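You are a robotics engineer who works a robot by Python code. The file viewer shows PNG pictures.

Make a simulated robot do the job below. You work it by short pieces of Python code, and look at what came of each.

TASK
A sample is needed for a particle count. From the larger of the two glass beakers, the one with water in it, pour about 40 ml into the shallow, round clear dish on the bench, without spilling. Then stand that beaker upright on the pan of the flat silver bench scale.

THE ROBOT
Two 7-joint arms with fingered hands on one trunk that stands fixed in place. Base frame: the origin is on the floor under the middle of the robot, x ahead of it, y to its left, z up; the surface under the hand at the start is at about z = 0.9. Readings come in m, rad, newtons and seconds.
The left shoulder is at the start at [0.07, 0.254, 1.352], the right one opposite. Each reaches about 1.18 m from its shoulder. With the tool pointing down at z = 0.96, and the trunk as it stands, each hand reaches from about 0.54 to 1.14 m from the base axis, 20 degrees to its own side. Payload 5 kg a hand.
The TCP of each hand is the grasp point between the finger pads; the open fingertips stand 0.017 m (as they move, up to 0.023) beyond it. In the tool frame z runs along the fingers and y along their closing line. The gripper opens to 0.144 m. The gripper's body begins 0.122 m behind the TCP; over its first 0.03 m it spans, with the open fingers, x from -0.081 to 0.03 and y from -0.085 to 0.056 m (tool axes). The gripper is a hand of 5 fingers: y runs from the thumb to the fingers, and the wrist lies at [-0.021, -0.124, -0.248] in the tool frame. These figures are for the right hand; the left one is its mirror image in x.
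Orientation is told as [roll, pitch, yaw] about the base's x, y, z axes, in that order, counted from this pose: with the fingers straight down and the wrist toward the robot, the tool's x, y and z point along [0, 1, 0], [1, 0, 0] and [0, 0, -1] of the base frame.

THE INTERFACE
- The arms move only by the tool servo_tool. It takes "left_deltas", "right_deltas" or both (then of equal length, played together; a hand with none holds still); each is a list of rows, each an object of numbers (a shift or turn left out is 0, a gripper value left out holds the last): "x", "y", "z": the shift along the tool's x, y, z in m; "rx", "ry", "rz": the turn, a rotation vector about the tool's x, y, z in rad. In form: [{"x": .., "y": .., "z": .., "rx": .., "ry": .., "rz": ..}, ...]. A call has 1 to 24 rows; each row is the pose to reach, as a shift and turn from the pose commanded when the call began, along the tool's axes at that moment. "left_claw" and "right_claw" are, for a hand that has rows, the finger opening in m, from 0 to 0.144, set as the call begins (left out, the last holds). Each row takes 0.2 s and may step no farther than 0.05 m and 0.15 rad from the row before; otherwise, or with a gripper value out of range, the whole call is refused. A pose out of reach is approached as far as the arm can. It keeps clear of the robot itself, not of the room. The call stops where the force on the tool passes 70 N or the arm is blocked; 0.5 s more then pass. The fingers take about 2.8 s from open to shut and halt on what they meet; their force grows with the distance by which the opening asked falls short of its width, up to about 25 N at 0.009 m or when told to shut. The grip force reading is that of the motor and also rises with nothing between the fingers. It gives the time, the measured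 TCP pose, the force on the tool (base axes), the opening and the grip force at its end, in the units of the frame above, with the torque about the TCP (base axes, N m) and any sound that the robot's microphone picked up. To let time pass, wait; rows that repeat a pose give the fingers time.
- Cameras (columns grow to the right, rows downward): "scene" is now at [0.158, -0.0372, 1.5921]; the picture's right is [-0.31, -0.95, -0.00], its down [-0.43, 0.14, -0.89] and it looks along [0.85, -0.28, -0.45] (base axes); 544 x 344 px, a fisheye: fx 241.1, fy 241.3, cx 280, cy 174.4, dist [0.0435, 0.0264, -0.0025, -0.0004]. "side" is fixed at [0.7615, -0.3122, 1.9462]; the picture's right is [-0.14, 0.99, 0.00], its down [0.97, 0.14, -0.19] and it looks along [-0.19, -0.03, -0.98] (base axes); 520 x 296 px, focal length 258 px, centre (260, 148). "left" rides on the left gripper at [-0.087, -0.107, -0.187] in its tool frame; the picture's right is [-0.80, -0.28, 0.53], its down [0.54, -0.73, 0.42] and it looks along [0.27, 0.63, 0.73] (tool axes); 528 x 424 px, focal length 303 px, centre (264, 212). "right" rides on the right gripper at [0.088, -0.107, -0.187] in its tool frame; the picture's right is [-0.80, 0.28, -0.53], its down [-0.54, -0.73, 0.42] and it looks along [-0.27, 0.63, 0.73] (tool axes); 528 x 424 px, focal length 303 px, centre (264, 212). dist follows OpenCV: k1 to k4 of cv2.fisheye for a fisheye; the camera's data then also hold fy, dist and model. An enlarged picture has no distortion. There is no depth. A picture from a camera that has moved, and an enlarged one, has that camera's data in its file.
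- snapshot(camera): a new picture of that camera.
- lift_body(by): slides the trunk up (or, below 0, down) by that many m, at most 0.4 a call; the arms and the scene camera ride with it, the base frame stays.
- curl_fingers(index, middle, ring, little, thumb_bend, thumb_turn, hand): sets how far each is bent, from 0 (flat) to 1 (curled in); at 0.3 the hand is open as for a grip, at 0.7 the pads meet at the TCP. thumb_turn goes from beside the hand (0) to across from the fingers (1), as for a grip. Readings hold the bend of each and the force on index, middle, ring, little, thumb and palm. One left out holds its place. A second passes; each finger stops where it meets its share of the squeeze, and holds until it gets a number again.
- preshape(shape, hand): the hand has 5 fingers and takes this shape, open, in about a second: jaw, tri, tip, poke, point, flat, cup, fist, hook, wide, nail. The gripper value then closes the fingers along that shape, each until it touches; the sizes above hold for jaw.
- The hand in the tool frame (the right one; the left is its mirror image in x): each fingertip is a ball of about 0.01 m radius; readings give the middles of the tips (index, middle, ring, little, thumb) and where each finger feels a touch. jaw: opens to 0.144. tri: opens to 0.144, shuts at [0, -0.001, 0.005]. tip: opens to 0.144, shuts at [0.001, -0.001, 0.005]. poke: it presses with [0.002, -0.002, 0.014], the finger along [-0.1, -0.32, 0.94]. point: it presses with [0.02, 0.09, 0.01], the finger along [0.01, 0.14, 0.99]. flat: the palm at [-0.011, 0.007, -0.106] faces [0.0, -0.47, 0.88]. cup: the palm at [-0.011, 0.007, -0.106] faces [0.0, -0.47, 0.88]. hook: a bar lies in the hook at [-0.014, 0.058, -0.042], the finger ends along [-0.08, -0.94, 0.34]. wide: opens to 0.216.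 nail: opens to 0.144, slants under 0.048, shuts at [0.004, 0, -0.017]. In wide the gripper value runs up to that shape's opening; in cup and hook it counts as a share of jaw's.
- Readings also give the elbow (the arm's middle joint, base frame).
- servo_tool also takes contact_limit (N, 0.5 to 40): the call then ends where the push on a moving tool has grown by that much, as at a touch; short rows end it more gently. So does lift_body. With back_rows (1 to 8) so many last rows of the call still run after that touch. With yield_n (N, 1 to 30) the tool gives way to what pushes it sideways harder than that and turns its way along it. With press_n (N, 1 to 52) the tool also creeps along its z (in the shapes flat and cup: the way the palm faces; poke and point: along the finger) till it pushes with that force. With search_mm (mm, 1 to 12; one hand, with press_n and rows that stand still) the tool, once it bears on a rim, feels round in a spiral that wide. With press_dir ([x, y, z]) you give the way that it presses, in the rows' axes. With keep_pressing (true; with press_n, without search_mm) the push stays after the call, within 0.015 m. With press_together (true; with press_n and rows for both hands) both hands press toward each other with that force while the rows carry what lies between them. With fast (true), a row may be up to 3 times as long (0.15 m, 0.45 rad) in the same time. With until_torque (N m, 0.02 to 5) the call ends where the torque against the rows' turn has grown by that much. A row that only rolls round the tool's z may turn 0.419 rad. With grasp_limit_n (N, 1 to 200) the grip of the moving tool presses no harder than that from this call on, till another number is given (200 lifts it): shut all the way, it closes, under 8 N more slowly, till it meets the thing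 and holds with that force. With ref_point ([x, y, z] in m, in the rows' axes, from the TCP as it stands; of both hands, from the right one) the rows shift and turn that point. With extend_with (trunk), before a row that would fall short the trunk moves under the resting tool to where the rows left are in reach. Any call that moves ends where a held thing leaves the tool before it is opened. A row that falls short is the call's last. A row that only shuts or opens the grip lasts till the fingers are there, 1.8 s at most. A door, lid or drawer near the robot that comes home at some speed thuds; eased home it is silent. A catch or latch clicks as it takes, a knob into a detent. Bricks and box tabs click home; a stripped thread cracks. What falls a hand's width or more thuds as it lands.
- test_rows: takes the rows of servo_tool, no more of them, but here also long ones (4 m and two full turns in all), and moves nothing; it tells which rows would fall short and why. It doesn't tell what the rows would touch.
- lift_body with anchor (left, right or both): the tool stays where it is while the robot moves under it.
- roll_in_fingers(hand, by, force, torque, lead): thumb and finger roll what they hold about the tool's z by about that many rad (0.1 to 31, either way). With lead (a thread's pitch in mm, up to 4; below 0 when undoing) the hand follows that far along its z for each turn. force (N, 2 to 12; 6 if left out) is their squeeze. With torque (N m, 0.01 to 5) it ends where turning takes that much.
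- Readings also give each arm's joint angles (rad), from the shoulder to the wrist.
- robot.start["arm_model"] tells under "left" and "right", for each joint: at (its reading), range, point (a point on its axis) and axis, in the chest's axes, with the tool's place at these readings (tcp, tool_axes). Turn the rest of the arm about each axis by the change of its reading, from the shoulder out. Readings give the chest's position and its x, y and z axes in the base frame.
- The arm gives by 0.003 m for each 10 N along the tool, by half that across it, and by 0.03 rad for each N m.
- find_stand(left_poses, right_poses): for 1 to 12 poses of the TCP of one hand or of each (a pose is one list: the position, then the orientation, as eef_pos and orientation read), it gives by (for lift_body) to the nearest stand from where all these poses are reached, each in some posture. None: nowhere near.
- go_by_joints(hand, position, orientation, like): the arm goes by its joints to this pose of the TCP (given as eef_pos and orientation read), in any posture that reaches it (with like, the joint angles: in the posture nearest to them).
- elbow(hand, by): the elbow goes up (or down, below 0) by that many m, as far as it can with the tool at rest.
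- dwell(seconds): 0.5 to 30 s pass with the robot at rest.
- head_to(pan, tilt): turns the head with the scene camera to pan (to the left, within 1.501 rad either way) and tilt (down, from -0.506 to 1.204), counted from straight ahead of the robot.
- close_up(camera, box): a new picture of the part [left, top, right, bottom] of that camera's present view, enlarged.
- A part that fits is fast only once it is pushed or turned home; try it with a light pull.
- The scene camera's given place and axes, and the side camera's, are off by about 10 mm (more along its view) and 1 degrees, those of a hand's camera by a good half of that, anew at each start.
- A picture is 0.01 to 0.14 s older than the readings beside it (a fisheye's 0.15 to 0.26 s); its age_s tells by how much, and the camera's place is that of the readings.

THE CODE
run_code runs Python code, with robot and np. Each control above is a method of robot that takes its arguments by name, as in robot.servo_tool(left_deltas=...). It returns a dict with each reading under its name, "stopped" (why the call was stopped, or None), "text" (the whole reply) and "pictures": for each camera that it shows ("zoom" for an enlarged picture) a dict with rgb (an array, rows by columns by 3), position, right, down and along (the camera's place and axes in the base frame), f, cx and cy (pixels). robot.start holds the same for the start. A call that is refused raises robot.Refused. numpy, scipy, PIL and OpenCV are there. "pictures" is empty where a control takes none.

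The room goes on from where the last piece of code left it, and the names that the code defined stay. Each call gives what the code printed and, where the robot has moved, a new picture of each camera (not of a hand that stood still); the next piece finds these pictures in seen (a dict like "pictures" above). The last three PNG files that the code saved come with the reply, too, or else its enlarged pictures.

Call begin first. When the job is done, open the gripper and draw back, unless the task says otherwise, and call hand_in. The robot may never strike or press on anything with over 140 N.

Request:
begin()

```text
The code runs in /workdir/runs/start0.
clock: 0.0
left_eef_pos: [0.8333, -0.0594, 1.2262]
left_orientation: [0.0, 0.002, 0.001]
left_contact_force: [0.3, 0.2, -0.2]
left_wrist_torque: [0.0, 0.01, 0.02]
left_grip_width: 0.1437
left_finger_force: 0.0
left_shape: jaw
left_bend: [0.3, 0.3, 0.3, 0.3, 0.3, 0.97]
left_finger forces: [0.0, 0.1, 0.0, 0.0, 0.0, 0.0]
left_fingertips: [[-0.0088, 0.0808, 0.005], [0.0154, 0.0824, 0.0063], [0.0382, 0.0837, 0.0008], [0.0614, 0.0799, -0.0261], [-0.0002, -0.0829, 0.0033]]
left_joint angles: [1.059, -0.175, -0.443, 1.506, 0.031, -1.948, 0.487]
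left_elbow: [0.487, 0.1584, 1.1549]
right_eef_pos: [0.5276, -0.6451, 1.1858]
right_orientation: [0.002, 0.003, 0.001]
right_contact_force: [-0.7, 0.5, 0.3]
right_wrist_torque: [-0.02, -0.01, 0.0]
right_grip_width: 0.1436
right_finger_force: 0.1
right_shape: jaw
right_bend: [0.3, 0.3, 0.3, 0.3, 0.3, 0.97]
right_finger forces: [0.0, 0.1, 0.0, 0.0, 0.1, 0.0]
right_fingertips: [[0.0089, 0.0804, 0.0048], [-0.0162, 0.0825, 0.0058], [-0.0394, 0.0829, -0.0004], [-0.0611, 0.0793, -0.0262], [-0.0003, -0.0833, 0.0029]]
right_joint angles: [-0.03, 2.566, -0.733, 2.044, 0.415, 0.264, 1.847]
right_elbow: [0.1086, -0.5295, 1.7301]
trunk travel left (down, up): [-0.45, 0.49]
chest position: [0.0075, -0.0036, 1.3516]
chest axes: [[1.0, -0.0002, -0.005], [0.0002, 1.0, 0.0029], [0.005, -0.0029, 1.0]]
head pan, tilt: [-0.314, 0.461]
at 0 s; pictures: scene, right, left, side
```

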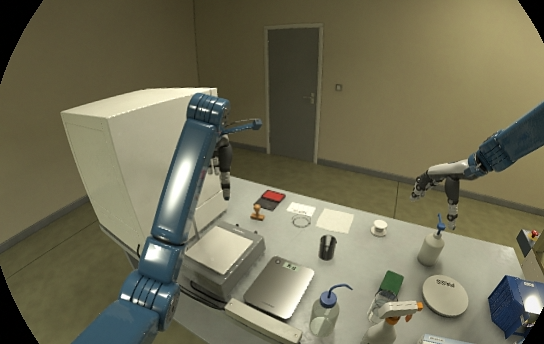

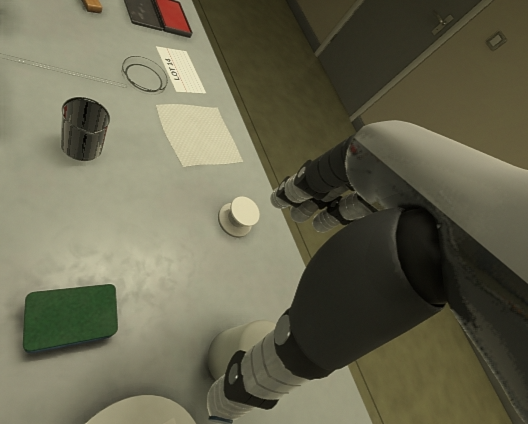

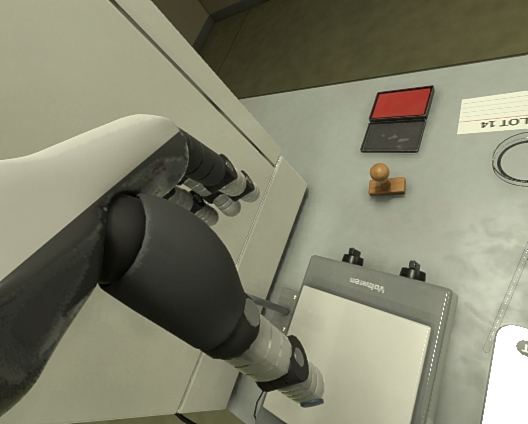

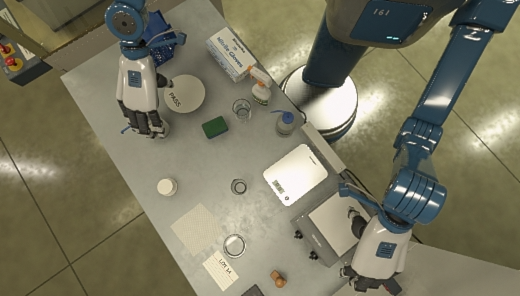

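```python
import numpy as np, json
from PIL import Image
print(robot.start.keys())
for k,v in robot.start['pictures'].items():
    print(k,{a:b for a,b in v.items() if a!='rgb'})
print(robot.start['arm_model'])
r=robot.close_up(camera='side',box=[180,60,340,150]); Image.fromarray(r['pictures']['zoom']['rgb']).save('a.png')
print({a:b for a,b in r['pictures']['zoom'].items() if a!='rgb'}, r['pictures']['zoom']['rgb'].shape)
r=robot.close_up(camera='side',box=[180,160,340,280]); Image.fromarray(r['pictures']['zoom']['rgb']).save('b.png')
r=robot.close_up(camera='scene',box=[240,190,440,344]); Image.fromarray(r['pictures']['zoom']['rgb']).save('c.png')
```

```text
dict_keys(['stopped', 'text', 'clock', 'left_eef_pos', 'left_orientation', 'left_contact_force', 'left_wrist_torque', 'left_grip_width', 'left_finger_force', 'left_shape', 'left_bend', 'left_finger forces', 'left_fingertips', 'left_joint angles', 'left_elbow', 'right_eef_pos', 'right_orientation', 'right_contact_force', 'right_wrist_torque', 'right_grip_width', 'right_finger_force', 'right_shape', 'right_bend', 'right_finger forces', 'right_fingertips', 'right_joint angles', 'right_elbow', 'trunk travel left (down, up)', 'chest position', 'chest axes', 'head pan, tilt', 'pictures', 'arm_model'])
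scene {'position': array([ 0.158 , -0.0372,  1.5921]), 'right': array([-0.3092, -0.951 , -0.0012]), 'down': array([-0.4277,  0.1402, -0.893 ]), 'along': array([ 0.8494, -0.2756, -0.4501]), 'f': 241.1, 'cx': 280.0, 'cy': 174.4, 'fy': 241.3, 'dist': array([ 0.0435,  0.0264, -0.0025, -0.0004]), 'model': 'fisheye', 'age_s': 0.2}
right {'position': array([ 0.4195, -0.5594,  1.3713]), 'right': array([ 0.2844, -0.7973,  0.5324]), 'down': array([-0.7265, -0.5416, -0.423 ]), 'along': array([ 0.6256, -0.2664, -0.7332]), 'f': 303.3, 'cx': 264.0, 'cy': 212.0, 'age_s': 0.1}
left {'position': array([ 0.7261, -0.1479,  1.4138]), 'right': array([-0.2848, -0.7962, -0.5338]), 'down': array([-0.7271,  0.5423, -0.4209]), 'along': array([ 0.6246,  0.2683, -0.7333]), 'f': 303.3, 'cx': 264.0, 'cy': 212.0, 'age_s': 0.101}
side {'position': array([ 0.7615, -0.3122,  1.9462]), 'right': array([-0.1398,  0.9902,  0.    ]), 'down': array([ 0.9717,  0.1372, -0.1921]), 'along': array([-0.1902, -0.0269, -0.9814]), 'f': 257.7, 'cx': 260.0, 'cy': 148.0, 'age_s': 0.103}
{'left': {'at': [1.05959, -0.17401, -0.44366, 1.50587, 0.03107, -1.94796, 0.48642], 'range': [[-1.15192, 2.96706], [-0.40143, 2.56563], [-2.56563, 2.56563], [0.03491, 2.51327], [-2.86234, 2.86234], [-2.00713, 2.00713], [-3.00197, 3.00197]], 'point': [[0.0632, 0.1756, 0.0003], [0.0632, 0.2576, 0.0], [0.1842, 0.2331, -0.067], [0.4795, 0.1612, -0.1942], [0.568, 0.0965, -0.103], [0.6938, -0.0301, 0.1304], [0.7273, -0.0303, 0.0867]], 'axis': [[0.0, -1.0, 0.0029], [0.4849, 0.0025, 0.8746], [-0.8614, 0.1745, 0.4771], [-0.3449, -0.8904, -0.297], [-0.4281, 0.4309, -0.7944], [-0.3708, -0.8854, -0.2804], [-0.6086, 0.0036, 0.7935]], 'slides': [False, False, False, False, False, False, False], 'tcp': [0.8202, -0.0525, -0.1167], 'tool_axes': [[-0.0002,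 1.0, -0.0047], [1.0, 0.0002, 0.0085], [0.0085, -0.0047, -1.0]]}, 'right': {'at': [-0.03037, 2.56598, -0.73251, 2.04308, 0.41504, 0.26372, 1.84569], 'range': [[-1.15192, 2.96706], [-0.40143, 2.56563], [-2.56563, 2.56563], [0.03491, 2.51327], [-2.86234, 2.86234], [-2.00713, 2.00713], [-3.00197, 3.00197]], 'point': [[0.0632, -0.1678, 0.0013], [0.0632, -0.2498, 0.0015], [0.0662, -0.3259, 0.1195], [0.099, -0.5232, 0.3813], [0.2004, -0.5842, 0.3018], [0.3896, -0.6589, 0.0898], [0.4231, -0.6591, 0.0462]], 'axis': [[0.0, -1.0, 0.0029], [-0.9997, 0.0001, 0.0253], [0.0212, -0.5419, 0.8402], [0.6787, 0.6248, 0.3858], [0.6441, -0.2541, -0.7216], [0.7634, 0.2741, 0.5849], [0.609, -0.0035, -0.7932]], 'slides': [False, False, False, False, False, False, False], 'tcp': [0.5161, -0.6387, -0.1574], 'tool_axes': [[0.0, 1.0, -0.0045], [1.0, 0.0, 0.009], [0.009, -0.0045, -0.9999]]}}
{'position': array([ 0.7615, -0.3122,  1.9462]), 'right': array([-0.1398,  0.9902,  0.    ]), 'down': array([ 0.9717,  0.1372, -0.1921]), 'along': array([-0.1902, -0.0269, -0.9814]), 'f': 837.6, 'cx': 260.0, 'cy': 287.8, 'age_s': 0.103} (296, 520, 3)
at 0 s; pictures: a.png, b.png, c.png
```

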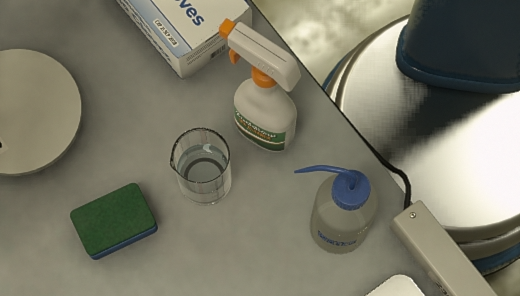

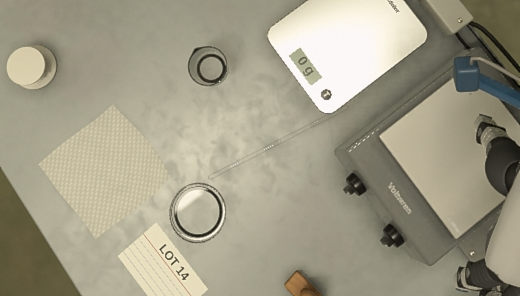

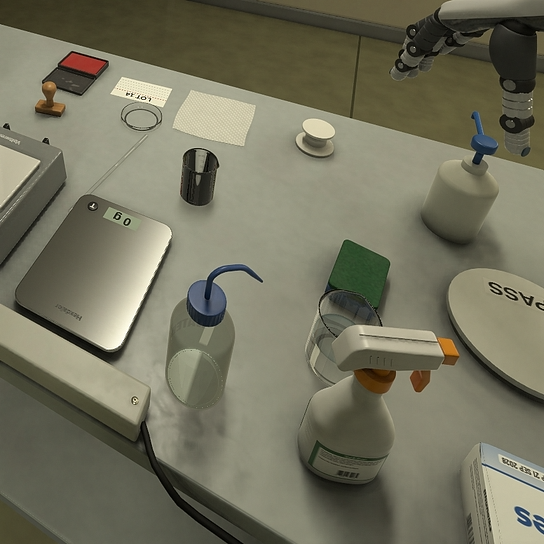

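```python
import cv2
def ray(p,u,v):
    if p.get('model')=='fisheye':
        K=np.array([[p['f'],0,p['cx']],[0,p['fy'],p['cy']],[0,0,1.]])
        x,y=cv2.fisheye.undistortPoints(np.array([[[u,v]]],float),K,np.array(p['dist'],float))[0,0]
    else:
        x=(u-p['cx'])/p['f']; y=(v-p['cy'])/p.get('fy',p['f'])
    d=np.array(p['along'])+x*np.array(p['right'])+y*np.array(p['down'])
    return np.array(p['position']),d/np.linalg.norm(d)
def onz(p,u,v,z):
    o,d=ray(p,u,v); return o+d*(z-o[2])/d[2]
def proj(p,X):
    X=np.atleast_2d(X)-np.array(p['position'])
    c=np.stack([X@p['right'],X@p['down'],X@p['along']],1)
    if p.get('model')=='fisheye':
        K=np.array([[p['f'],0,p['cx']],[0,p['fy'],p['cy']],[0,0,1.]])
        return cv2.fisheye.projectPoints(c.reshape(-1,1,3),np.zeros(3),np.zeros(3),K,np.array(p['dist'],float))[0].reshape(-1,2)
    return np.stack([p['cx']+p['f']*c[:,0]/c[:,2],p['cy']+p.get('fy',p['f'])*c[:,1]/c[:,2]],1)
def tri(obs):
    A=np.zeros((3,3));b=np.zeros(3);R=[]
    for p,u,v in obs:
        o,d=ray(p,u,v);M=np.eye(3)-np.outer(d,d);A+=M;b+=M@o;R.append((o,M))
    X=np.linalg.solve(A,b)
    return X,[float(np.linalg.norm(M@(X-o))) for o,M in R]
def zoom(cam,box,name=None,sc=1):
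    p=robot.close_up(camera=cam,box=list(box))['pictures']['zoom']
    if name:
        im=Image.fromarray(p['rgb'])
        if sc!=1: im=im.resize((int(im.width*sc),int(im.height*sc)),Image.BICUBIC)
        im.save(name)
    return p
np.set_printoptions(precision=4,suppress=True)
z1=zoom('side',[205,85,285,135],'a.png',2)
z2=zoom('scene',[350,270,420,344],'b.png',1.5)
z3=zoom('right',[40,30,200,170],'c.png',2)
for z in (z1,z2,z3): print(z['rgb'].shape,{a:b for a,b in z.items() if a!='rgb'})
```

```text
(296, 520, 3) {'position': array([ 0.7615, -0.3122,  1.9462]), 'right': array([-0.1398,  0.9902,  0.    ]), 'down': array([ 0.9717,  0.1372, -0.1921]), 'along': array([-0.1902, -0.0269, -0.9814]), 'f': 1525.7, 'cx': 348.8, 'cy': 373.0, 'age_s': 0.103}
(544, 544, 3) {'position': array([ 0.158 , -0.0372,  1.5921]), 'right': array([-0.3092, -0.951 , -0.0012]), 'down': array([-0.4277,  0.1402, -0.893 ]), 'along': array([ 0.8494, -0.2756, -0.4501]), 'f': 1110.1, 'cx': -321.1, 'cy': -472.4, 'age_s': 0.2}
(424, 528, 3) {'position': array([ 0.4195, -0.5594,  1.3713]), 'right': array([ 0.2844, -0.7973,  0.5324]), 'down': array([-0.7265, -0.5416, -0.423 ]), 'along': array([ 0.6256, -0.2664, -0.7332]), 'f': 918.6, 'cx': 700.1, 'cy': 551.2, 'age_s': 0.1}
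at 0 s; pictures: a.png, b.png, c.png
```

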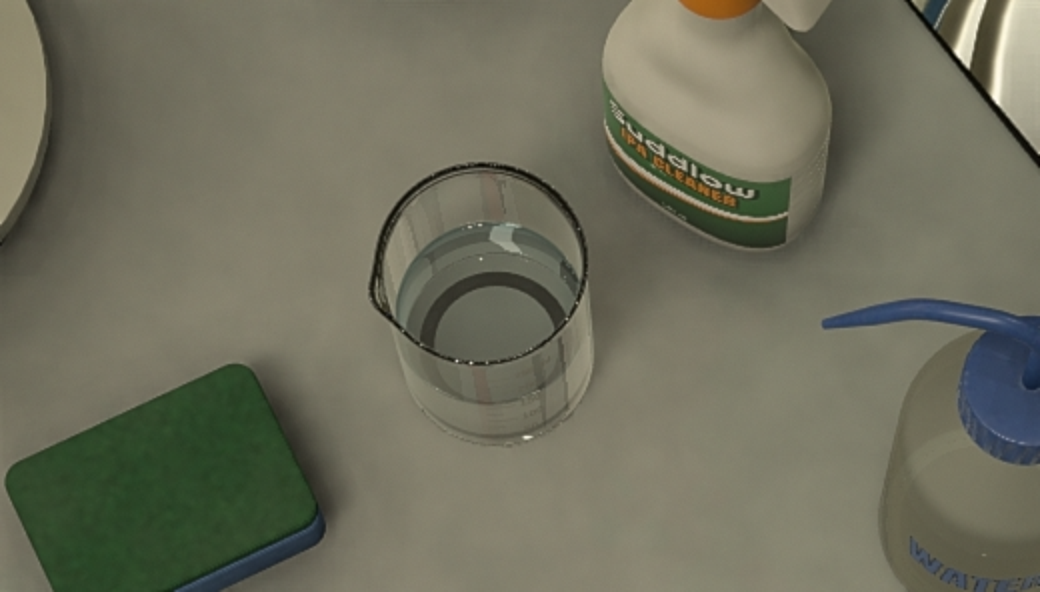

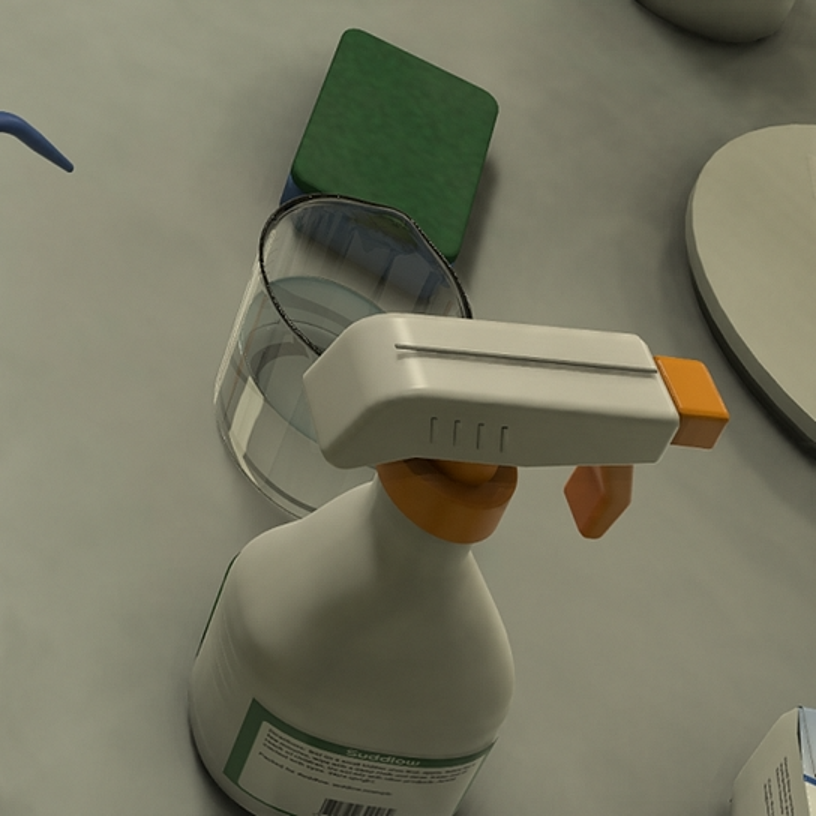

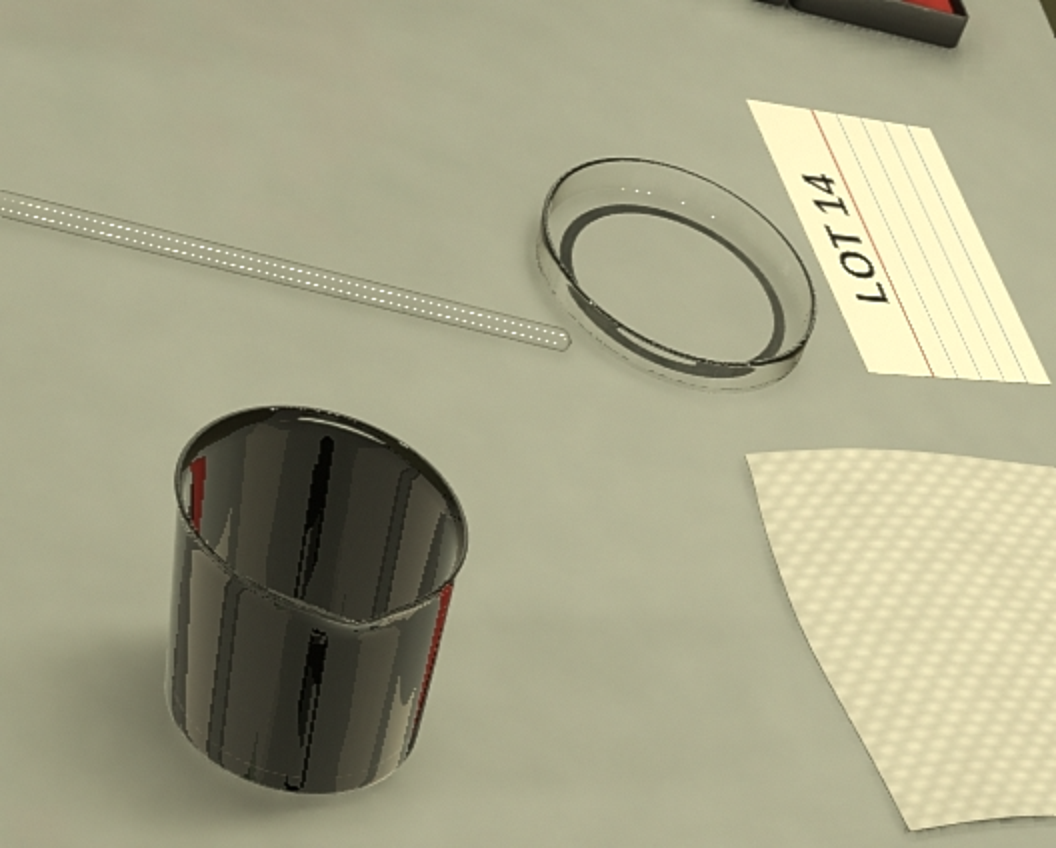

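```python
from PIL import ImageDraw
def ortho(p,z,xr,yr,res=0.001,grid=0.05):
    # rows: x decreasing downward; cols: y decreasing rightward
    xs=np.arange(xr[1],xr[0],-res); ys=np.arange(yr[1],yr[0],-res)
    X,Y=np.meshgrid(xs,ys,indexing='ij')
    P=np.stack([X.ravel(),Y.ravel(),np.full(X.size,z)],1)
    uv=proj(p,P).astype(np.float32)
    im=cv2.remap(p['rgb'],uv[:,0].reshape(X.shape),uv[:,1].reshape(X.shape),cv2.INTER_CUBIC)
    im=Image.fromarray(im); d=ImageDraw.Draw(im)
    if grid:
        for x in np.arange(np.ceil(xr[0]/grid)*grid,xr[1],grid):
            r=(xr[1]-x)/res; d.text((2,r-10),'%.2f'%x,fill=(255,255,0))
            for y in np.arange(np.ceil(yr[0]/grid)*grid,yr[1],grid):
                c=(yr[1]-y)/res; d.line([c-3,r,c+3,r],fill=(255,0,0)); d.line([c,r-3,c,r+3],fill=(255,0,0))
        for y in np.arange(np.ceil(yr[0]/grid)*grid,yr[1],grid):
            d.text(((yr[1]-y)/res-12,2),'%.2f'%y,fill=(255,255,0))
    return im
S=robot.start['pictures']
zs=zoom('side',[60,0,400,296])
ortho(zs,0.9,(0.1,1.1),(-1.0,0.1)).save('a.png')
zc=zoom('scene',[200,160,544,344])
ortho(zc,0.9,(0.1,1.1),(-1.0,0.1)).save('b.png')
ortho(S['right'],0.9,(0.1,1.1),(-1.0,0.1)).save('c.png')
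```

```text
at 0 s; pictures: a.png, b.png, c.png
```

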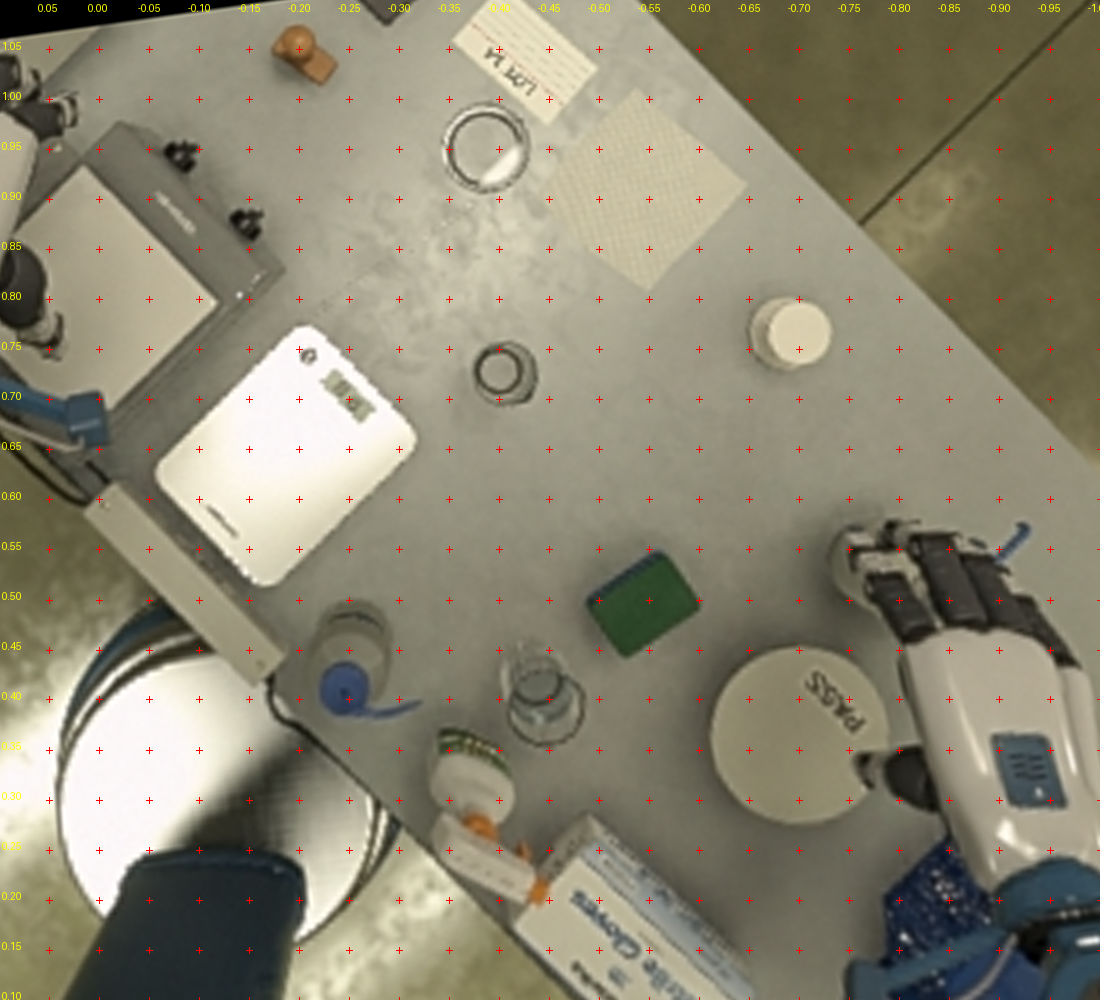

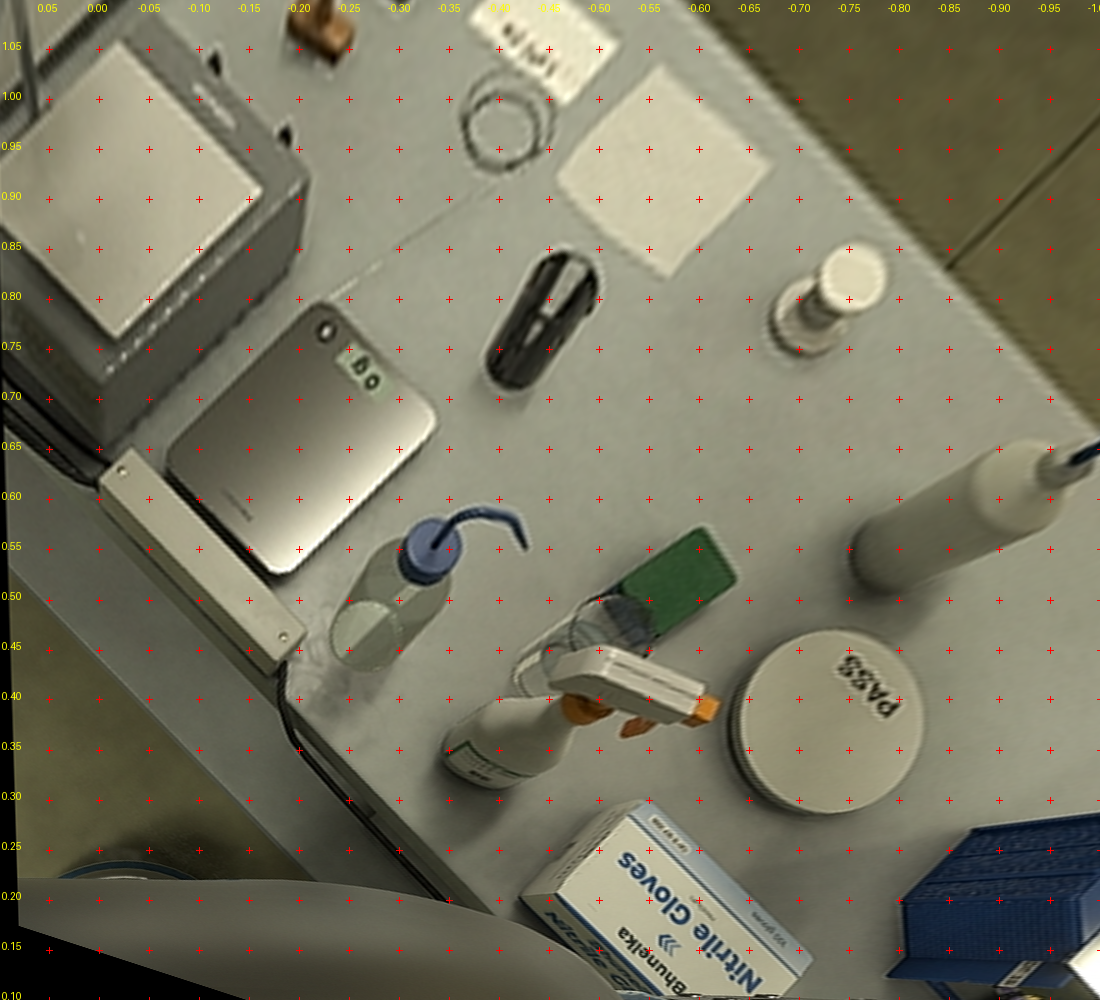

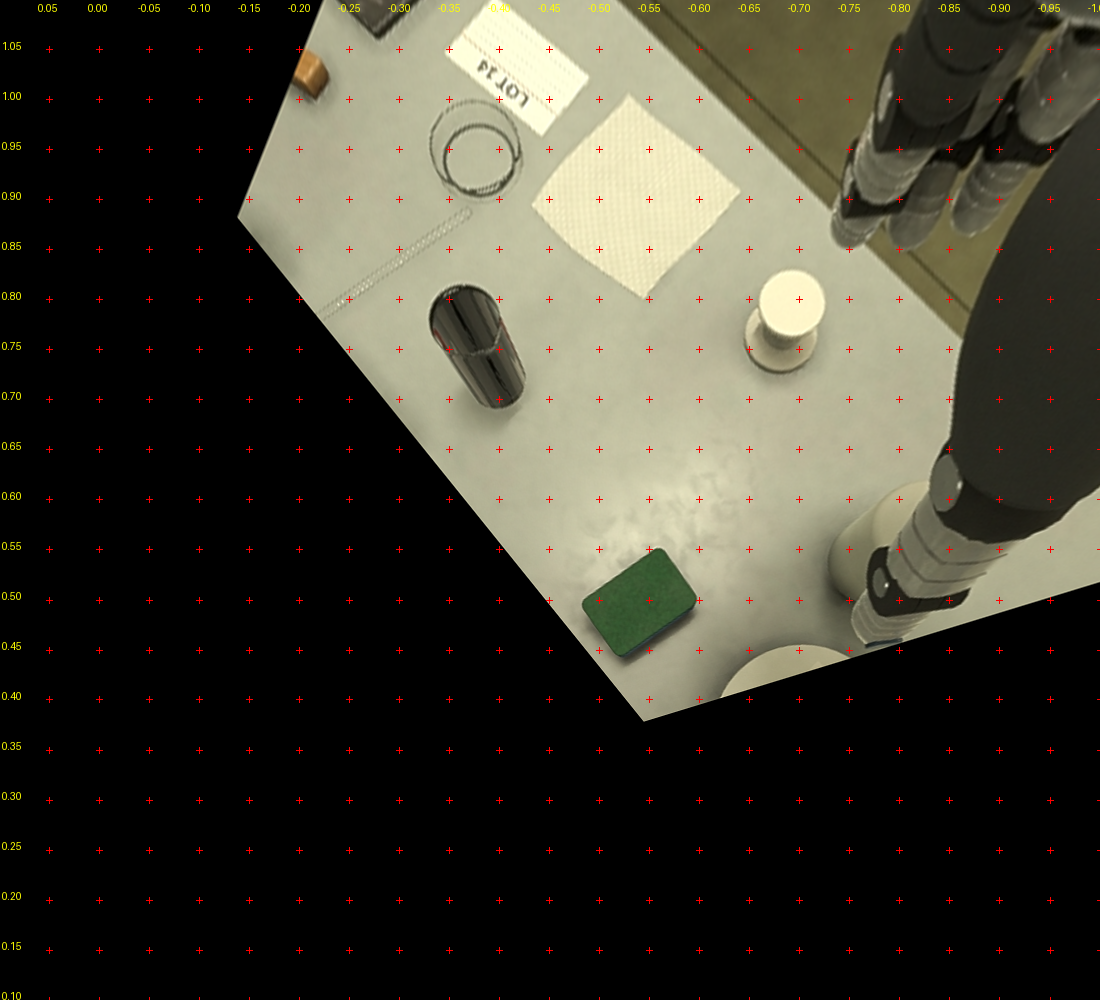

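```python
import time
from scipy.spatial.transform import Rotation as Rot, Slerp
R0=np.array([[0,1,0],[1,0,0],[0,0,-1.]]).T
def o2R(o): return Rot.from_euler('xyz',o).as_matrix()@R0
def R2o(R): return Rot.from_matrix(R@R0.T).as_euler('xyz')
last=robot.start
def pose(h,r=None):
    r=r or last
    return np.array(r[h+'_eef_pos'],float),o2R(r[h+'_orientation'])
cmd={h:pose(h) for h in('left','right')}
def Rside(phi,th):
    # right hand: tool z at azimuth phi, th below horizontal; tool x up-ish
    phi,th=np.radians([phi,th])
    z=np.array([np.cos(phi)*np.cos(th),np.sin(phi)*np.cos(th),-np.sin(th)])
    y=np.array([np.sin(phi),-np.cos(phi),0]); x=np.cross(y,z)
    return np.stack([x,y,z],1)
def rows_for(h,poses):
    p0,Rc=cmd[h]; out=[]
    for p,R in poses:
        d=Rc.T@(np.array(p)-p0); w=Rot.from_matrix(Rc.T@R).as_rotvec()
        out.append(dict(x=float(d[0]),y=float(d[1]),z=float(d[2]),rx=float(w[0]),ry=float(w[1]),rz=float(w[2])))
    return out
def interp(a,b,step=0.025,astep=0.08,ease=True,nmin=1):
    d=np.linalg.norm(np.array(b[0])-a[0]); w=Rot.from_matrix(a[1].T@b[1]).as_rotvec()
    n=max(d/step,np.linalg.norm(w)/astep)*(1.57 if ease else 1)
    n=max(nmin,int(np.ceil(n)))
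    out=[]
    for i in range(1,n+1):
        s=i/n
        if ease: s=0.5-0.5*np.cos(np.pi*s)
        out.append((a[0]+(np.array(b[0])-a[0])*s,a[1]@Rot.from_rotvec(w*s).as_matrix()))
    return out
def brief(h,r=None):
    r=r or last
    print('t=%.1f'%r['clock'],h,'pos',np.array(r[h+'_eef_pos']),'ori',np.array(r[h+'_orientation']),'F',r[h+'_contact_force'],'T',r[h+'_wrist_torque'],'w',r[h+'_grip_width'],'gf',r[h+'_finger_force'],'ff',r[h+'_finger forces'],'stop',r['stopped'])
def play(h,poses,claw=None,**kw):
    global last
    for i in range(0,len(poses),24):
        ch=poses[i:i+24]
        a={h+'_deltas':rows_for(h,ch)}
        if claw is not None and i==0: a[h+'_claw']=claw
        last=robot.servo_tool(**a,**kw)
        pm,Rm=pose(h)
        err=np.linalg.norm(pm-ch[-1][0]); aerr=np.linalg.norm(Rot.from_matrix(Rm.T@ch[-1][1]).as_rotvec())
        if last['stopped'] or err>0.008 or aerr>0.05:
            print('STOP/short',last['stopped'],err,aerr); print(last['text'][:600]); cmd[h]=(pm,Rm); return False
        cmd[h]=(np.array(ch[-1][0],float),ch[-1][1])
    return True
def goto(h,p,R=None,step=0.03,astep=0.1,claw=None,ease=True,nmin=1,**kw):
    if R is None: R=cmd[h][1]
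    ok=play(h,interp(cmd[h],(np.array(p,float),R),step,astep,ease,nmin),claw,**kw); brief(h); return ok
def test(h,poses):
    r=robot.test_rows(**{h+'_deltas':rows_for(h,poses)}); print(r['text']); return r
AM=robot.start['arm_model']
def fk(h,q,r=None):
    r=r or last
    m=AM[h]; Rr=np.eye(3); t=np.zeros(3); pts=[]
    for i in range(7):
        P=np.array(m['point'][i]); A=np.array(m['axis'][i]); A=A/np.linalg.norm(A)
        pts.append(Rr@P+t)
        Ri=Rot.from_rotvec(A*(q[i]-m['at'][i])).as_matrix()
        t=t+Rr@(P-Ri@P); Rr=Rr@Ri
    pts.append(Rr@np.array(m['tcp'])+t)
    C=np.array(r['chest axes']).T; c=np.array(r['chest position'])
    return np.array(pts)@C.T+c, C@Rr@np.array(m['tool_axes']).T
print(fk('right',last['right_joint angles']))
# obstacle heights from the two maps (apparent z=0.9 points)
def tri_map(a,b):
    obs=[]
    A=np.zeros((3,3));B=np.zeros(3)
    for cam,P in (('side',a),('scene',b)):
        o=S[cam]['position']; d=np.array([P[0],P[1],0.9])-o; d/=np.linalg.norm(d); M=np.eye(3)-np.outer(d,d);A+=M;B+=M@o
    return np.linalg.solve(A,B)
print('spray nozzle',tri_map((0.207,-0.44),(0.39-0.015,-0.61+0.02)))
print('wash tip',tri_map((0.395,-0.322),(0.55-0.015,-0.428+0.015)))
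print('wash cap',tri_map((0.407,-0.245),(0.553-0.015,-0.335+0.015)))
print('box corner',tri_map((0.283,-0.49),(0.30-0.015,-0.545+0.015)))
print('beaker rim',tri_map((0.39,-0.448),(0.47-0.015,-0.513+0.015)))
for i in range(3):
    last=robot.dwell(seconds=5); print(last['right_contact_force'],last['right_wrist_torque'])
print(last['text'])
```

```text
(array([[ 0.0707, -0.1714,  1.3521],
       [ 0.0707, -0.2534,  1.3521],
       [ 0.0742, -0.3299,  1.4698],
       [ 0.1082, -0.5279,  1.7309],
       [ 0.2091, -0.5887,  1.6506],
       [ 0.3971, -0.6627,  1.4373],
       [ 0.4304, -0.6627,  1.3936],
       [ 0.5223, -0.6415,  1.1895]]), array([[ 0.0011,  1.    ,  0.0034],
       [ 1.    , -0.0011, -0.    ],
       [-0.    ,  0.0034, -1.    ]]))
spray nozzle [ 0.3125 -0.4189  1.1072]
wash tip [ 0.4492 -0.3232  1.0599]
wash cap [ 0.4566 -0.2566  1.0499]
box corner [ 0.2865 -0.4952  0.9303]
beaker rim [ 0.4191 -0.4387  0.9858]
[-0.3, 0.6, -0.5] [0.02, -0.01, 0.0]
[-0.2, 0.8, 0.0] [-0.01, 0.01, -0.02]
[-0.3, 0.3, -0.5] [-0.01, -0.04, 0.01]
clock: 15.0
left_eef_pos: [0.8331, -0.059, 1.2258]
left_orientation: [0.0, 0.002, 0.001]
left_contact_force: [-0.3, 0.1, 0.0]
left_mean force: [-0.06, -0.13, -0.1]
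left_wrist_torque: [0.06, -0.01, -0.01]
left_grip_width: 0.1437
left_finger_force: 0.1
left_shape: jaw
left_bend: [0.3, 0.3, 0.3, 0.3, 0.3, 0.97]
left_finger forces: [0.0, 0.0, 0.0, 0.0, 0.0, 0.0]
left_fingertips: [[-0.0088, 0.0808, 0.005], [0.0154, 0.0824, 0.0063], [0.0382, 0.0837, 0.0008], [0.0614, 0.0799, -0.0261], [-0.0002, -0.0829, 0.0033]]
left_joint angles: [1.059, -0.175, -0.443, 1.506, 0.031, -1.95, 0.485]
left_elbow: [0.487, 0.1584, 1.1549]
right_eef_pos: [0.5275, -0.6446, 1.1862]
right_orientation: [0.002, 0.003, 0.001]
right_contact_force: [-0.3, 0.3, -0.5]
right_mean force: [0.01, 0.0, 0.01]
right_wrist_torque: [-0.01, -0.04, 0.01]
right_grip_width: 0.1436
right_finger_force: 0.1
right_shape: jaw
right_bend: [0.3, 0.3, 0.3, 0.3, 0.3, 0.97]
right_finger forces: [0.0, 0.0, 0.0, 0.1, 0.0, 0.1]
right_fingertips: [[0.0089, 0.0804, 0.0048], [-0.0162, 0.0825, 0.0058], [-0.0394, 0.0829, -0.0004], [-0.0611, 0.0793, -0.0262], [-0.0003, -0.0833, 0.0029]]
right_joint angles: [-0.031, 2.567, -0.733, 2.042, 0.415, 0.265, 1.847]
right_elbow: [0.1087, -0.5297, 1.731]
trunk travel left (down, up): [-0.45, 0.49]
chest position: [0.0074, -0.0036, 1.3516]
chest axes: [[1.0, 0.0, -0.0049], [0.0, 1.0, 0.0029], [0.0049, -0.0029, 1.0]]
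head pan, tilt: [-0.314, 0.461]
at 15 s; pictures: scene, side
```

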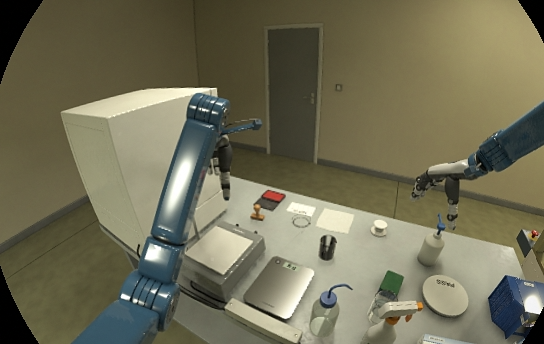

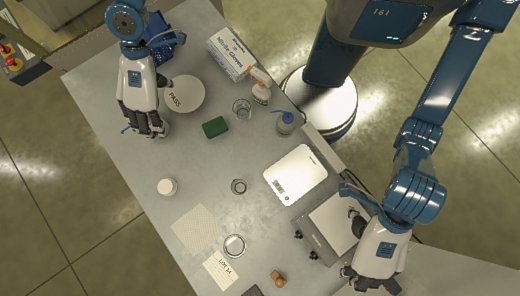

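```python
def Rtop(psi): return o2R([0,0,np.radians(psi)])
for i in range(4):
    last=robot.dwell(seconds=10); print(last['right_mean force'],last['left_mean force'])
test('right',[((0.53,-0.6,1.25),Rtop(20)),((0.45,-0.5,1.25),Rtop(70)),((0.42,-0.44,1.2),Rtop(70)),((0.42,-0.44,0.965),Rtop(70)),((0.42,-0.44,1.05),Rtop(70)),((0.62,-0.54,1.05),Rtop(70)),((0.66,-0.55,1.05),Rtop(130)),((0.66,-0.55,1.05),Rtop(185)),((0.66,-0.55,0.965),Rtop(185))])
P=lambda p,R:[float(v) for v in list(p)+list(R2o(R))]
r=robot.find_stand(right_poses=[P((0.42,-0.44,0.965),Rtop(70)),P((0.66,-0.55,0.965),Rtop(185)),P((0.66,-0.55,0.96),Rside(50,35)),P((0.92,-0.43,0.99),Rside(60,35)),P((0.93,-0.41,0.98),Rside(60,105)),P((0.64,-0.19,0.98),Rside(100,35))]);print(r['text'])
```

```text
[0.04, 0.01, -0.02] [-0.03, -0.01, -0.02]
[0.0, -0.09, 0.03] [-0.05, 0.0, 0.03]
[-0.01, 0.04, -0.04] [-0.02, -0.01, -0.03]
[0.07, -0.03, 0.0] [0.03, -0.08, 0.03]
right hand would fall short: row 8, 9 (row 8: joint 2, 7 at its end (1 is at the shoulder); short by 0.001 m and 0.14 rad; another posture of the arm reaches the last pose; with extend_with the robot looks for a place from which the rows are in reach)
right fingertips at the last pose, as now bent (base frame): [[0.58, -0.566, 0.961], [0.577, -0.541, 0.96], [0.574, -0.518, 0.966], [0.575, -0.496, 0.992], [0.743, -0.543, 0.964]]
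by: -0.1
at 55 s; pictures: scene, side
```

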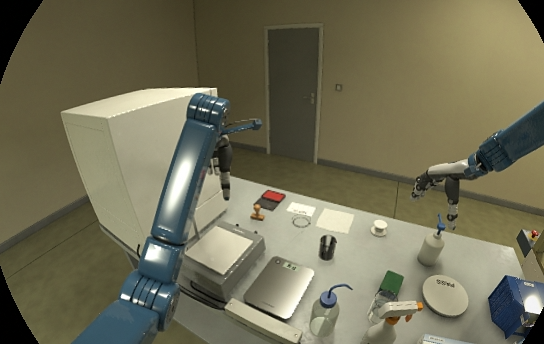

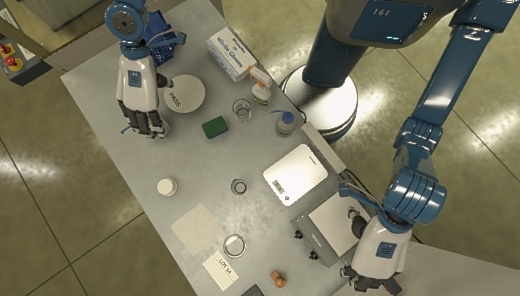

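```python
from scipy.optimize import least_squares
def fk2(h,q,dz=0):
    pts,R=fk(h,q); return pts+np.array([0,0,dz]),R
def ik(h,p,R,q0,dz=0,w=0.02):
    lim=np.array(AM[h]['range'])
    def res(q):
        pts,Rq=fk2(h,q,dz)
        return np.concatenate([(pts[-1]-p)*10,Rot.from_matrix(Rq.T@R).as_rotvec()*2,w*(q-q0)])
    s=least_squares(res,np.clip(q0,lim[:,0]+1e-3,lim[:,1]-1e-3),bounds=(lim[:,0],lim[:,1]))
    return s.x,np.linalg.norm(s.fun[:6])
def track(h,keys,q0,dz=0,n=6):
    q=np.array(q0,float); a=(fk2(h,q,dz)[0][-1],fk2(h,q,dz)[1])
    for k in keys:
        for p,R in interp(a,(np.array(k[0]),k[1]),0.08,0.25,False):
            q,e=ik(h,p,R,q,dz)
        pts,_=fk2(h,q,dz); print(np.array(k[0]),'q',q.round(2),'e %.3f'%e,'elbow',pts[3].round(2),'wrist',pts[5].round(2)); a=(np.array(k[0]),k[1])
    return q
keys=[((0.53,-0.6,1.25),Rtop(20)),((0.42,-0.44,1.2),Rtop(70)),((0.42,-0.44,0.965),Rtop(70)),((0.66,-0.55,1.05),Rtop(130)),((0.66,-0.55,0.965),Rtop(185)),((0.66,-0.55,1.15),Rtop(185)),((0.66,-0.55,1.15),Rtop(80)),((0.62,-0.6,1.1),Rside(50,35)),((0.66,-0.55,0.96),Rside(50,35)),((0.92,-0.43,0.99),Rside(60,35)),((0.93,-0.41,0.98),Rside(60,105)),((0.92,-0.43,1.05),Rside(60,35)),((0.64,-0.19,0.98),Rside(100,35))]
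for dz in (0,0.2):
    print(dz); track('right',keys,last['right_joint angles'],dz)
```

```text
0
[ 0.53 -0.6   1.25] q [ 0.04  2.57 -0.65  1.97  0.2   0.55  1.84] e 0.000 elbow [ 0.08 -0.53  1.73] wrist [ 0.42 -0.66  1.5 ]
[ 0.42 -0.44  1.2 ] q [ 0.17  2.44 -0.56  2.23 -0.07  0.8   1.43] e 0.000 elbow [ 0.04 -0.57  1.7 ] wrist [ 0.4  -0.56  1.45]
[ 0.42  -0.44   0.965] q [-0.25  2.09 -0.52  2.2  -0.26  0.41  1.3 ] e 0.000 elbow [ 0.15 -0.67  1.56] wrist [ 0.4  -0.56  1.21]
[ 0.66 -0.55  1.05] q [-1.01  2.38  0.25  1.19 -0.3   1.51  0.63] e 0.000 elbow [ 0.38 -0.57  1.51] wrist [ 0.76 -0.63  1.3 ]
[ 0.66  -0.55   0.965] q [-1.15  2.53  0.29  1.25 -0.72  1.49 -0.03] e 0.000 elbow [ 0.44 -0.51  1.48] wrist [ 0.78 -0.52  1.21]
[ 0.66 -0.55  1.15] q [-0.86  2.53  0.26  1.3  -0.7   1.72 -0.03] e 0.000 elbow [ 0.39 -0.52  1.58] wrist [ 0.78 -0.52  1.4 ]
[ 0.66 -0.55  1.15] q [-0.61  2.33 -0.05  1.43  0.    1.14  1.24] e 0.000 elbow [ 0.28 -0.59  1.6 ] wrist [ 0.66 -0.68  1.4 ]
[ 0.62 -0.6   1.1 ] q [ 0.08  2.02 -0.81  1.99  1.75  0.33  1.2 ] e 0.001 elbow [ 0.08 -0.69  1.53] wrist [ 0.39 -0.69  1.22]
[ 0.66 -0.55  0.96] q [-0.21  1.64 -0.49  1.89  2.23  0.29  0.48] e 0.001 elbow [ 0.1  -0.72  1.36] wrist [ 0.43 -0.64  1.08]
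[ 0.92 -0.43  0.99] q [ 1.47  1.05 -1.97  1.37  2.86  0.02 -0.06] e 0.000 elbow [ 0.33 -0.64  1.31] wrist [ 0.7  -0.55  1.11]
[ 0.93 -0.41  0.98] q [ 1.81  0.5  -2.37  1.19  1.27 -1.02  1.33] e 0.000 elbow [ 0.49 -0.45  1.43] wrist [ 0.84 -0.31  1.23]
[ 0.92 -0.43  1.05] q [ 1.63  1.08 -2.06  1.44  1.17 -0.06  1.68] e 0.000 elbow [ 0.32 -0.65  1.35] wrist [ 0.7  -0.55  1.17]
[ 0.64 -0.19  0.98] q [ 1.81  1.07 -2.47  1.93  0.88  0.24  1.63] e 0.000 elbow [ 0.31 -0.65  1.38] wrist [ 0.56 -0.42  1.1 ]
0.2
[ 0.53 -0.6   1.25] q [-0.13  2.25 -0.64  2.01  0.22  0.22  1.6 ] e 0.000 elbow [ 0.13 -0.63  1.82] wrist [ 0.42 -0.66  1.5 ]
[ 0.42 -0.44  1.2 ] q [-0.2   2.18 -0.55  2.22 -0.13  0.45  1.23] e 0.000 elbow [ 0.15 -0.65  1.79] wrist [ 0.4  -0.56  1.45]
[ 0.42  -0.44   0.965] q [-1.12  1.89  0.09  1.95 -0.22  0.26  1.07] e 0.000 elbow [ 0.22 -0.7   1.59] wrist [ 0.4  -0.56  1.21]
[ 0.66 -0.55  1.05] q [-1.15  2.51 -0.    1.34 -0.02  1.01  0.35] e 0.471 elbow [ 0.43 -0.53  1.67] wrist [ 0.69 -0.61  1.34]
[ 0.66  -0.55   0.965] q [-1.15  2.57  0.03  1.55 -0.65  0.78 -0.05] e 0.984 elbow [ 0.44 -0.51  1.68] wrist [ 0.66 -0.52  1.3 ]
[ 0.66 -0.55  1.15] q [-1.15  2.57  0.22  1.26 -0.67  1.43 -0.05] e 0.035 elbow [ 0.45 -0.5   1.68] wrist [ 0.78 -0.52  1.4 ]
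[ 0.66 -0.55  1.15] q [-1.    2.42 -0.1   1.37  0.35  0.98  0.86] e 0.000 elbow [ 0.38 -0.57  1.71] wrist [ 0.66 -0.68  1.4 ]
[ 0.62 -0.6   1.1 ] q [-0.73  1.74 -0.23  1.76  1.77  0.51  1.01] e 0.000 elbow [ 0.14 -0.72  1.58] wrist [ 0.39 -0.69  1.22]
[ 0.66 -0.55  0.96] q [-0.12  1.14 -0.49  1.52  1.54  0.12  0.74] e 0.001 elbow [ 0.08 -0.67  1.34] wrist [ 0.43 -0.64  1.08]
[ 0.92 -0.43  0.99] q [ 0.54  0.67 -0.55  0.98  1.67 -0.37  0.23] e 0.000 elbow [ 0.29 -0.53  1.24] wrist [ 0.7  -0.55  1.11]
[ 0.93 -0.41  0.98] q [ 0.9   0.41 -0.89  0.9   0.21 -1.23  0.91] e 0.000 elbow [ 0.43 -0.42  1.3 ] wrist [ 0.84 -0.31  1.23]
[ 0.92 -0.43  1.05] q [ 0.48  0.65 -0.34  1.14  1.32 -0.51  0.48] e 0.000 elbow [ 0.28 -0.53  1.23] wrist [ 0.7  -0.55  1.17]
[ 0.64 -0.19  0.98] q [ 0.11  0.67 -0.38  1.59  1.65 -0.75 -0.03] e 0.000 elbow [ 0.14 -0.53  1.18] wrist [ 0.56 -0.42  1.1 ]
at 55 s; pictures: none, as the robot has not moved
```

```python
views=[('right',pose('right',robot.start),S['right']),('left',pose('left',robot.start),S['left'])]
last=robot.lift_body(by=0.15); 
for h in('left','right'): cmd[h]=pose(h); brief(h)
last=robot.elbow(hand='right',by=-0.2); brief('right'); print(last['right_joint angles'],last['right_elbow'],last['chest position'])
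cmd['right']=pose('right')
goto('right',(0.50,-0.52,1.2),Rtop(70)); print(last['right_joint angles'],last['right_elbow'])
last=robot.head_to(pan=-0.65,tilt=0.85); print(last['head pan, tilt'])
```

```text
t=57.4 left pos [ 0.8336 -0.0601  1.375 ] ori [0.    0.004 0.001] F [0.0, -0.4, 0.0] T [-0.01, 0.03, 0.04] w 0.1437 gf 0.1 ff [0.1, 0.0, 0.0, 0.0, 0.0, 0.0] stop None
t=57.4 right pos [ 0.5288 -0.6459  1.3343] ori [0.004 0.003 0.001] F [0.5, -0.4, 0.3] T [0.02, 0.01, 0.03] w 0.1436 gf 0.0 ff [0.0, 0.1, 0.0, 0.1, 0.1, 0.0] stop None
t=59.9 right pos [ 0.5278 -0.6459  1.3352] ori [0.004 0.003 0.001] F [-0.4, -0.6, 0.7] T [-0.03, 0.0, 0.0] w 0.1436 gf 0.0 ff [0.1, 0.1, 0.0, 0.1, 0.0, 0.0] stop None
[0.244, 2.318, -0.684, 2.046, -0.892, 0.361, 3.011] [0.0232, -0.6108, 1.8009] [0.0059, -0.0048, 1.5024]
t=64.8 right pos [ 0.5004 -0.5194  1.2015] ori [ 0.002 -0.002  1.218] F [0.1, -0.1, 0.7] T [-0.01, -0.01, 0.0] w 0.1436 gf 0.2 ff [0.0, 0.0, 0.0, 0.1, 0.0, 0.0] stop None
[0.375, 1.796, -0.658, 1.972, -0.829, 0.932, 1.878] [0.0677, -0.7136, 1.5924]
[-0.649, 0.85]
at 66 s; pictures: scene, right, left, side
```

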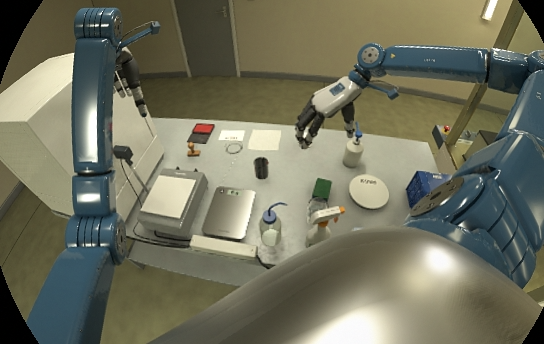

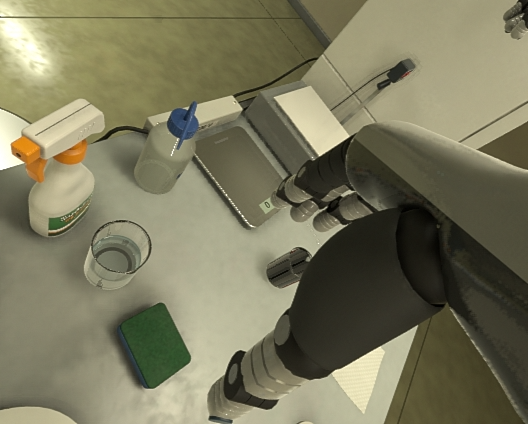

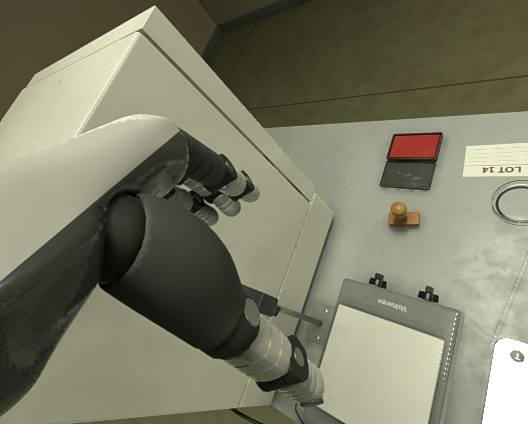

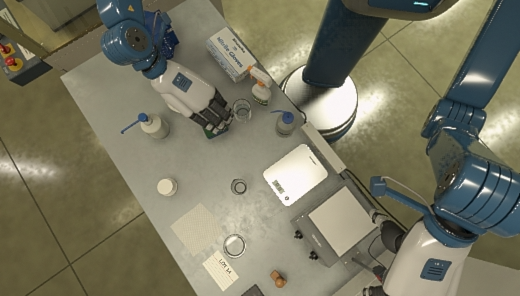

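```python
def hires(cam,k=3):
    base=robot.snapshot(camera=cam)['pictures'][cam]
    H,W=base['rgb'].shape[:2]
    out=np.zeros((H*k,W*k,3),np.uint8); p=dict(base); p['f']=base['f']*k; p['cx']=base['cx']*k; p['cy']=base['cy']*k
    U,V=np.meshgrid(np.arange(W*k),np.arange(H*k))
    for i in range(k):
        for j in range(k):
            box=[max(0,int(W*i/k)-3),max(0,int(H*j/k)-3),min(W,int(W*(i+1)/k)+3),min(H,int(H*(j+1)/k)+3)]
            z=zoom(cam,box)
            sl=(slice(H*j,H*(j+1)),slice(W*i,W*(i+1)))
            mx=((U[sl]+0.5-p['cx'])/p['f']*z['f']+z['cx']-0.5).astype(np.float32); my=((V[sl]+0.5-p['cy'])/p['f']*z['f']+z['cy']-0.5).astype(np.float32)
            out[sl]=cv2.remap(z['rgb'],mx,my,cv2.INTER_CUBIC,borderMode=cv2.BORDER_REPLICATE)
    p['rgb']=out; return p
V={}
t0=time.time()
V['r1']=hires('right'); print(time.time()-t0)
Image.fromarray(V['r1']['rgb']).save('a.png')
goto('right',(0.58,-0.46,1.17),Rtop(125)); print(last['right_joint angles'],last['right_elbow'])
V['r2']=hires('right'); Image.fromarray(V['r2']['rgb']).save('b.png')
```

```text
8.387362480163574
t=69.8 right pos [ 0.5785 -0.4588  1.1728] ori [0.001 0.001 2.184] F [-0.6, 0.5, -0.6] T [-0.02, -0.01, -0.03] w 0.1441 gf 0.0 ff [0.0, 0.0, 0.1, 0.0, 0.0, 0.0] stop None
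[0.799, 1.127, -0.709, 1.655, -1.222, 1.841, 1.468] [0.2486, -0.6699, 1.3689]
at 70 s; pictures: scene, right, side, a.png, b.png
```

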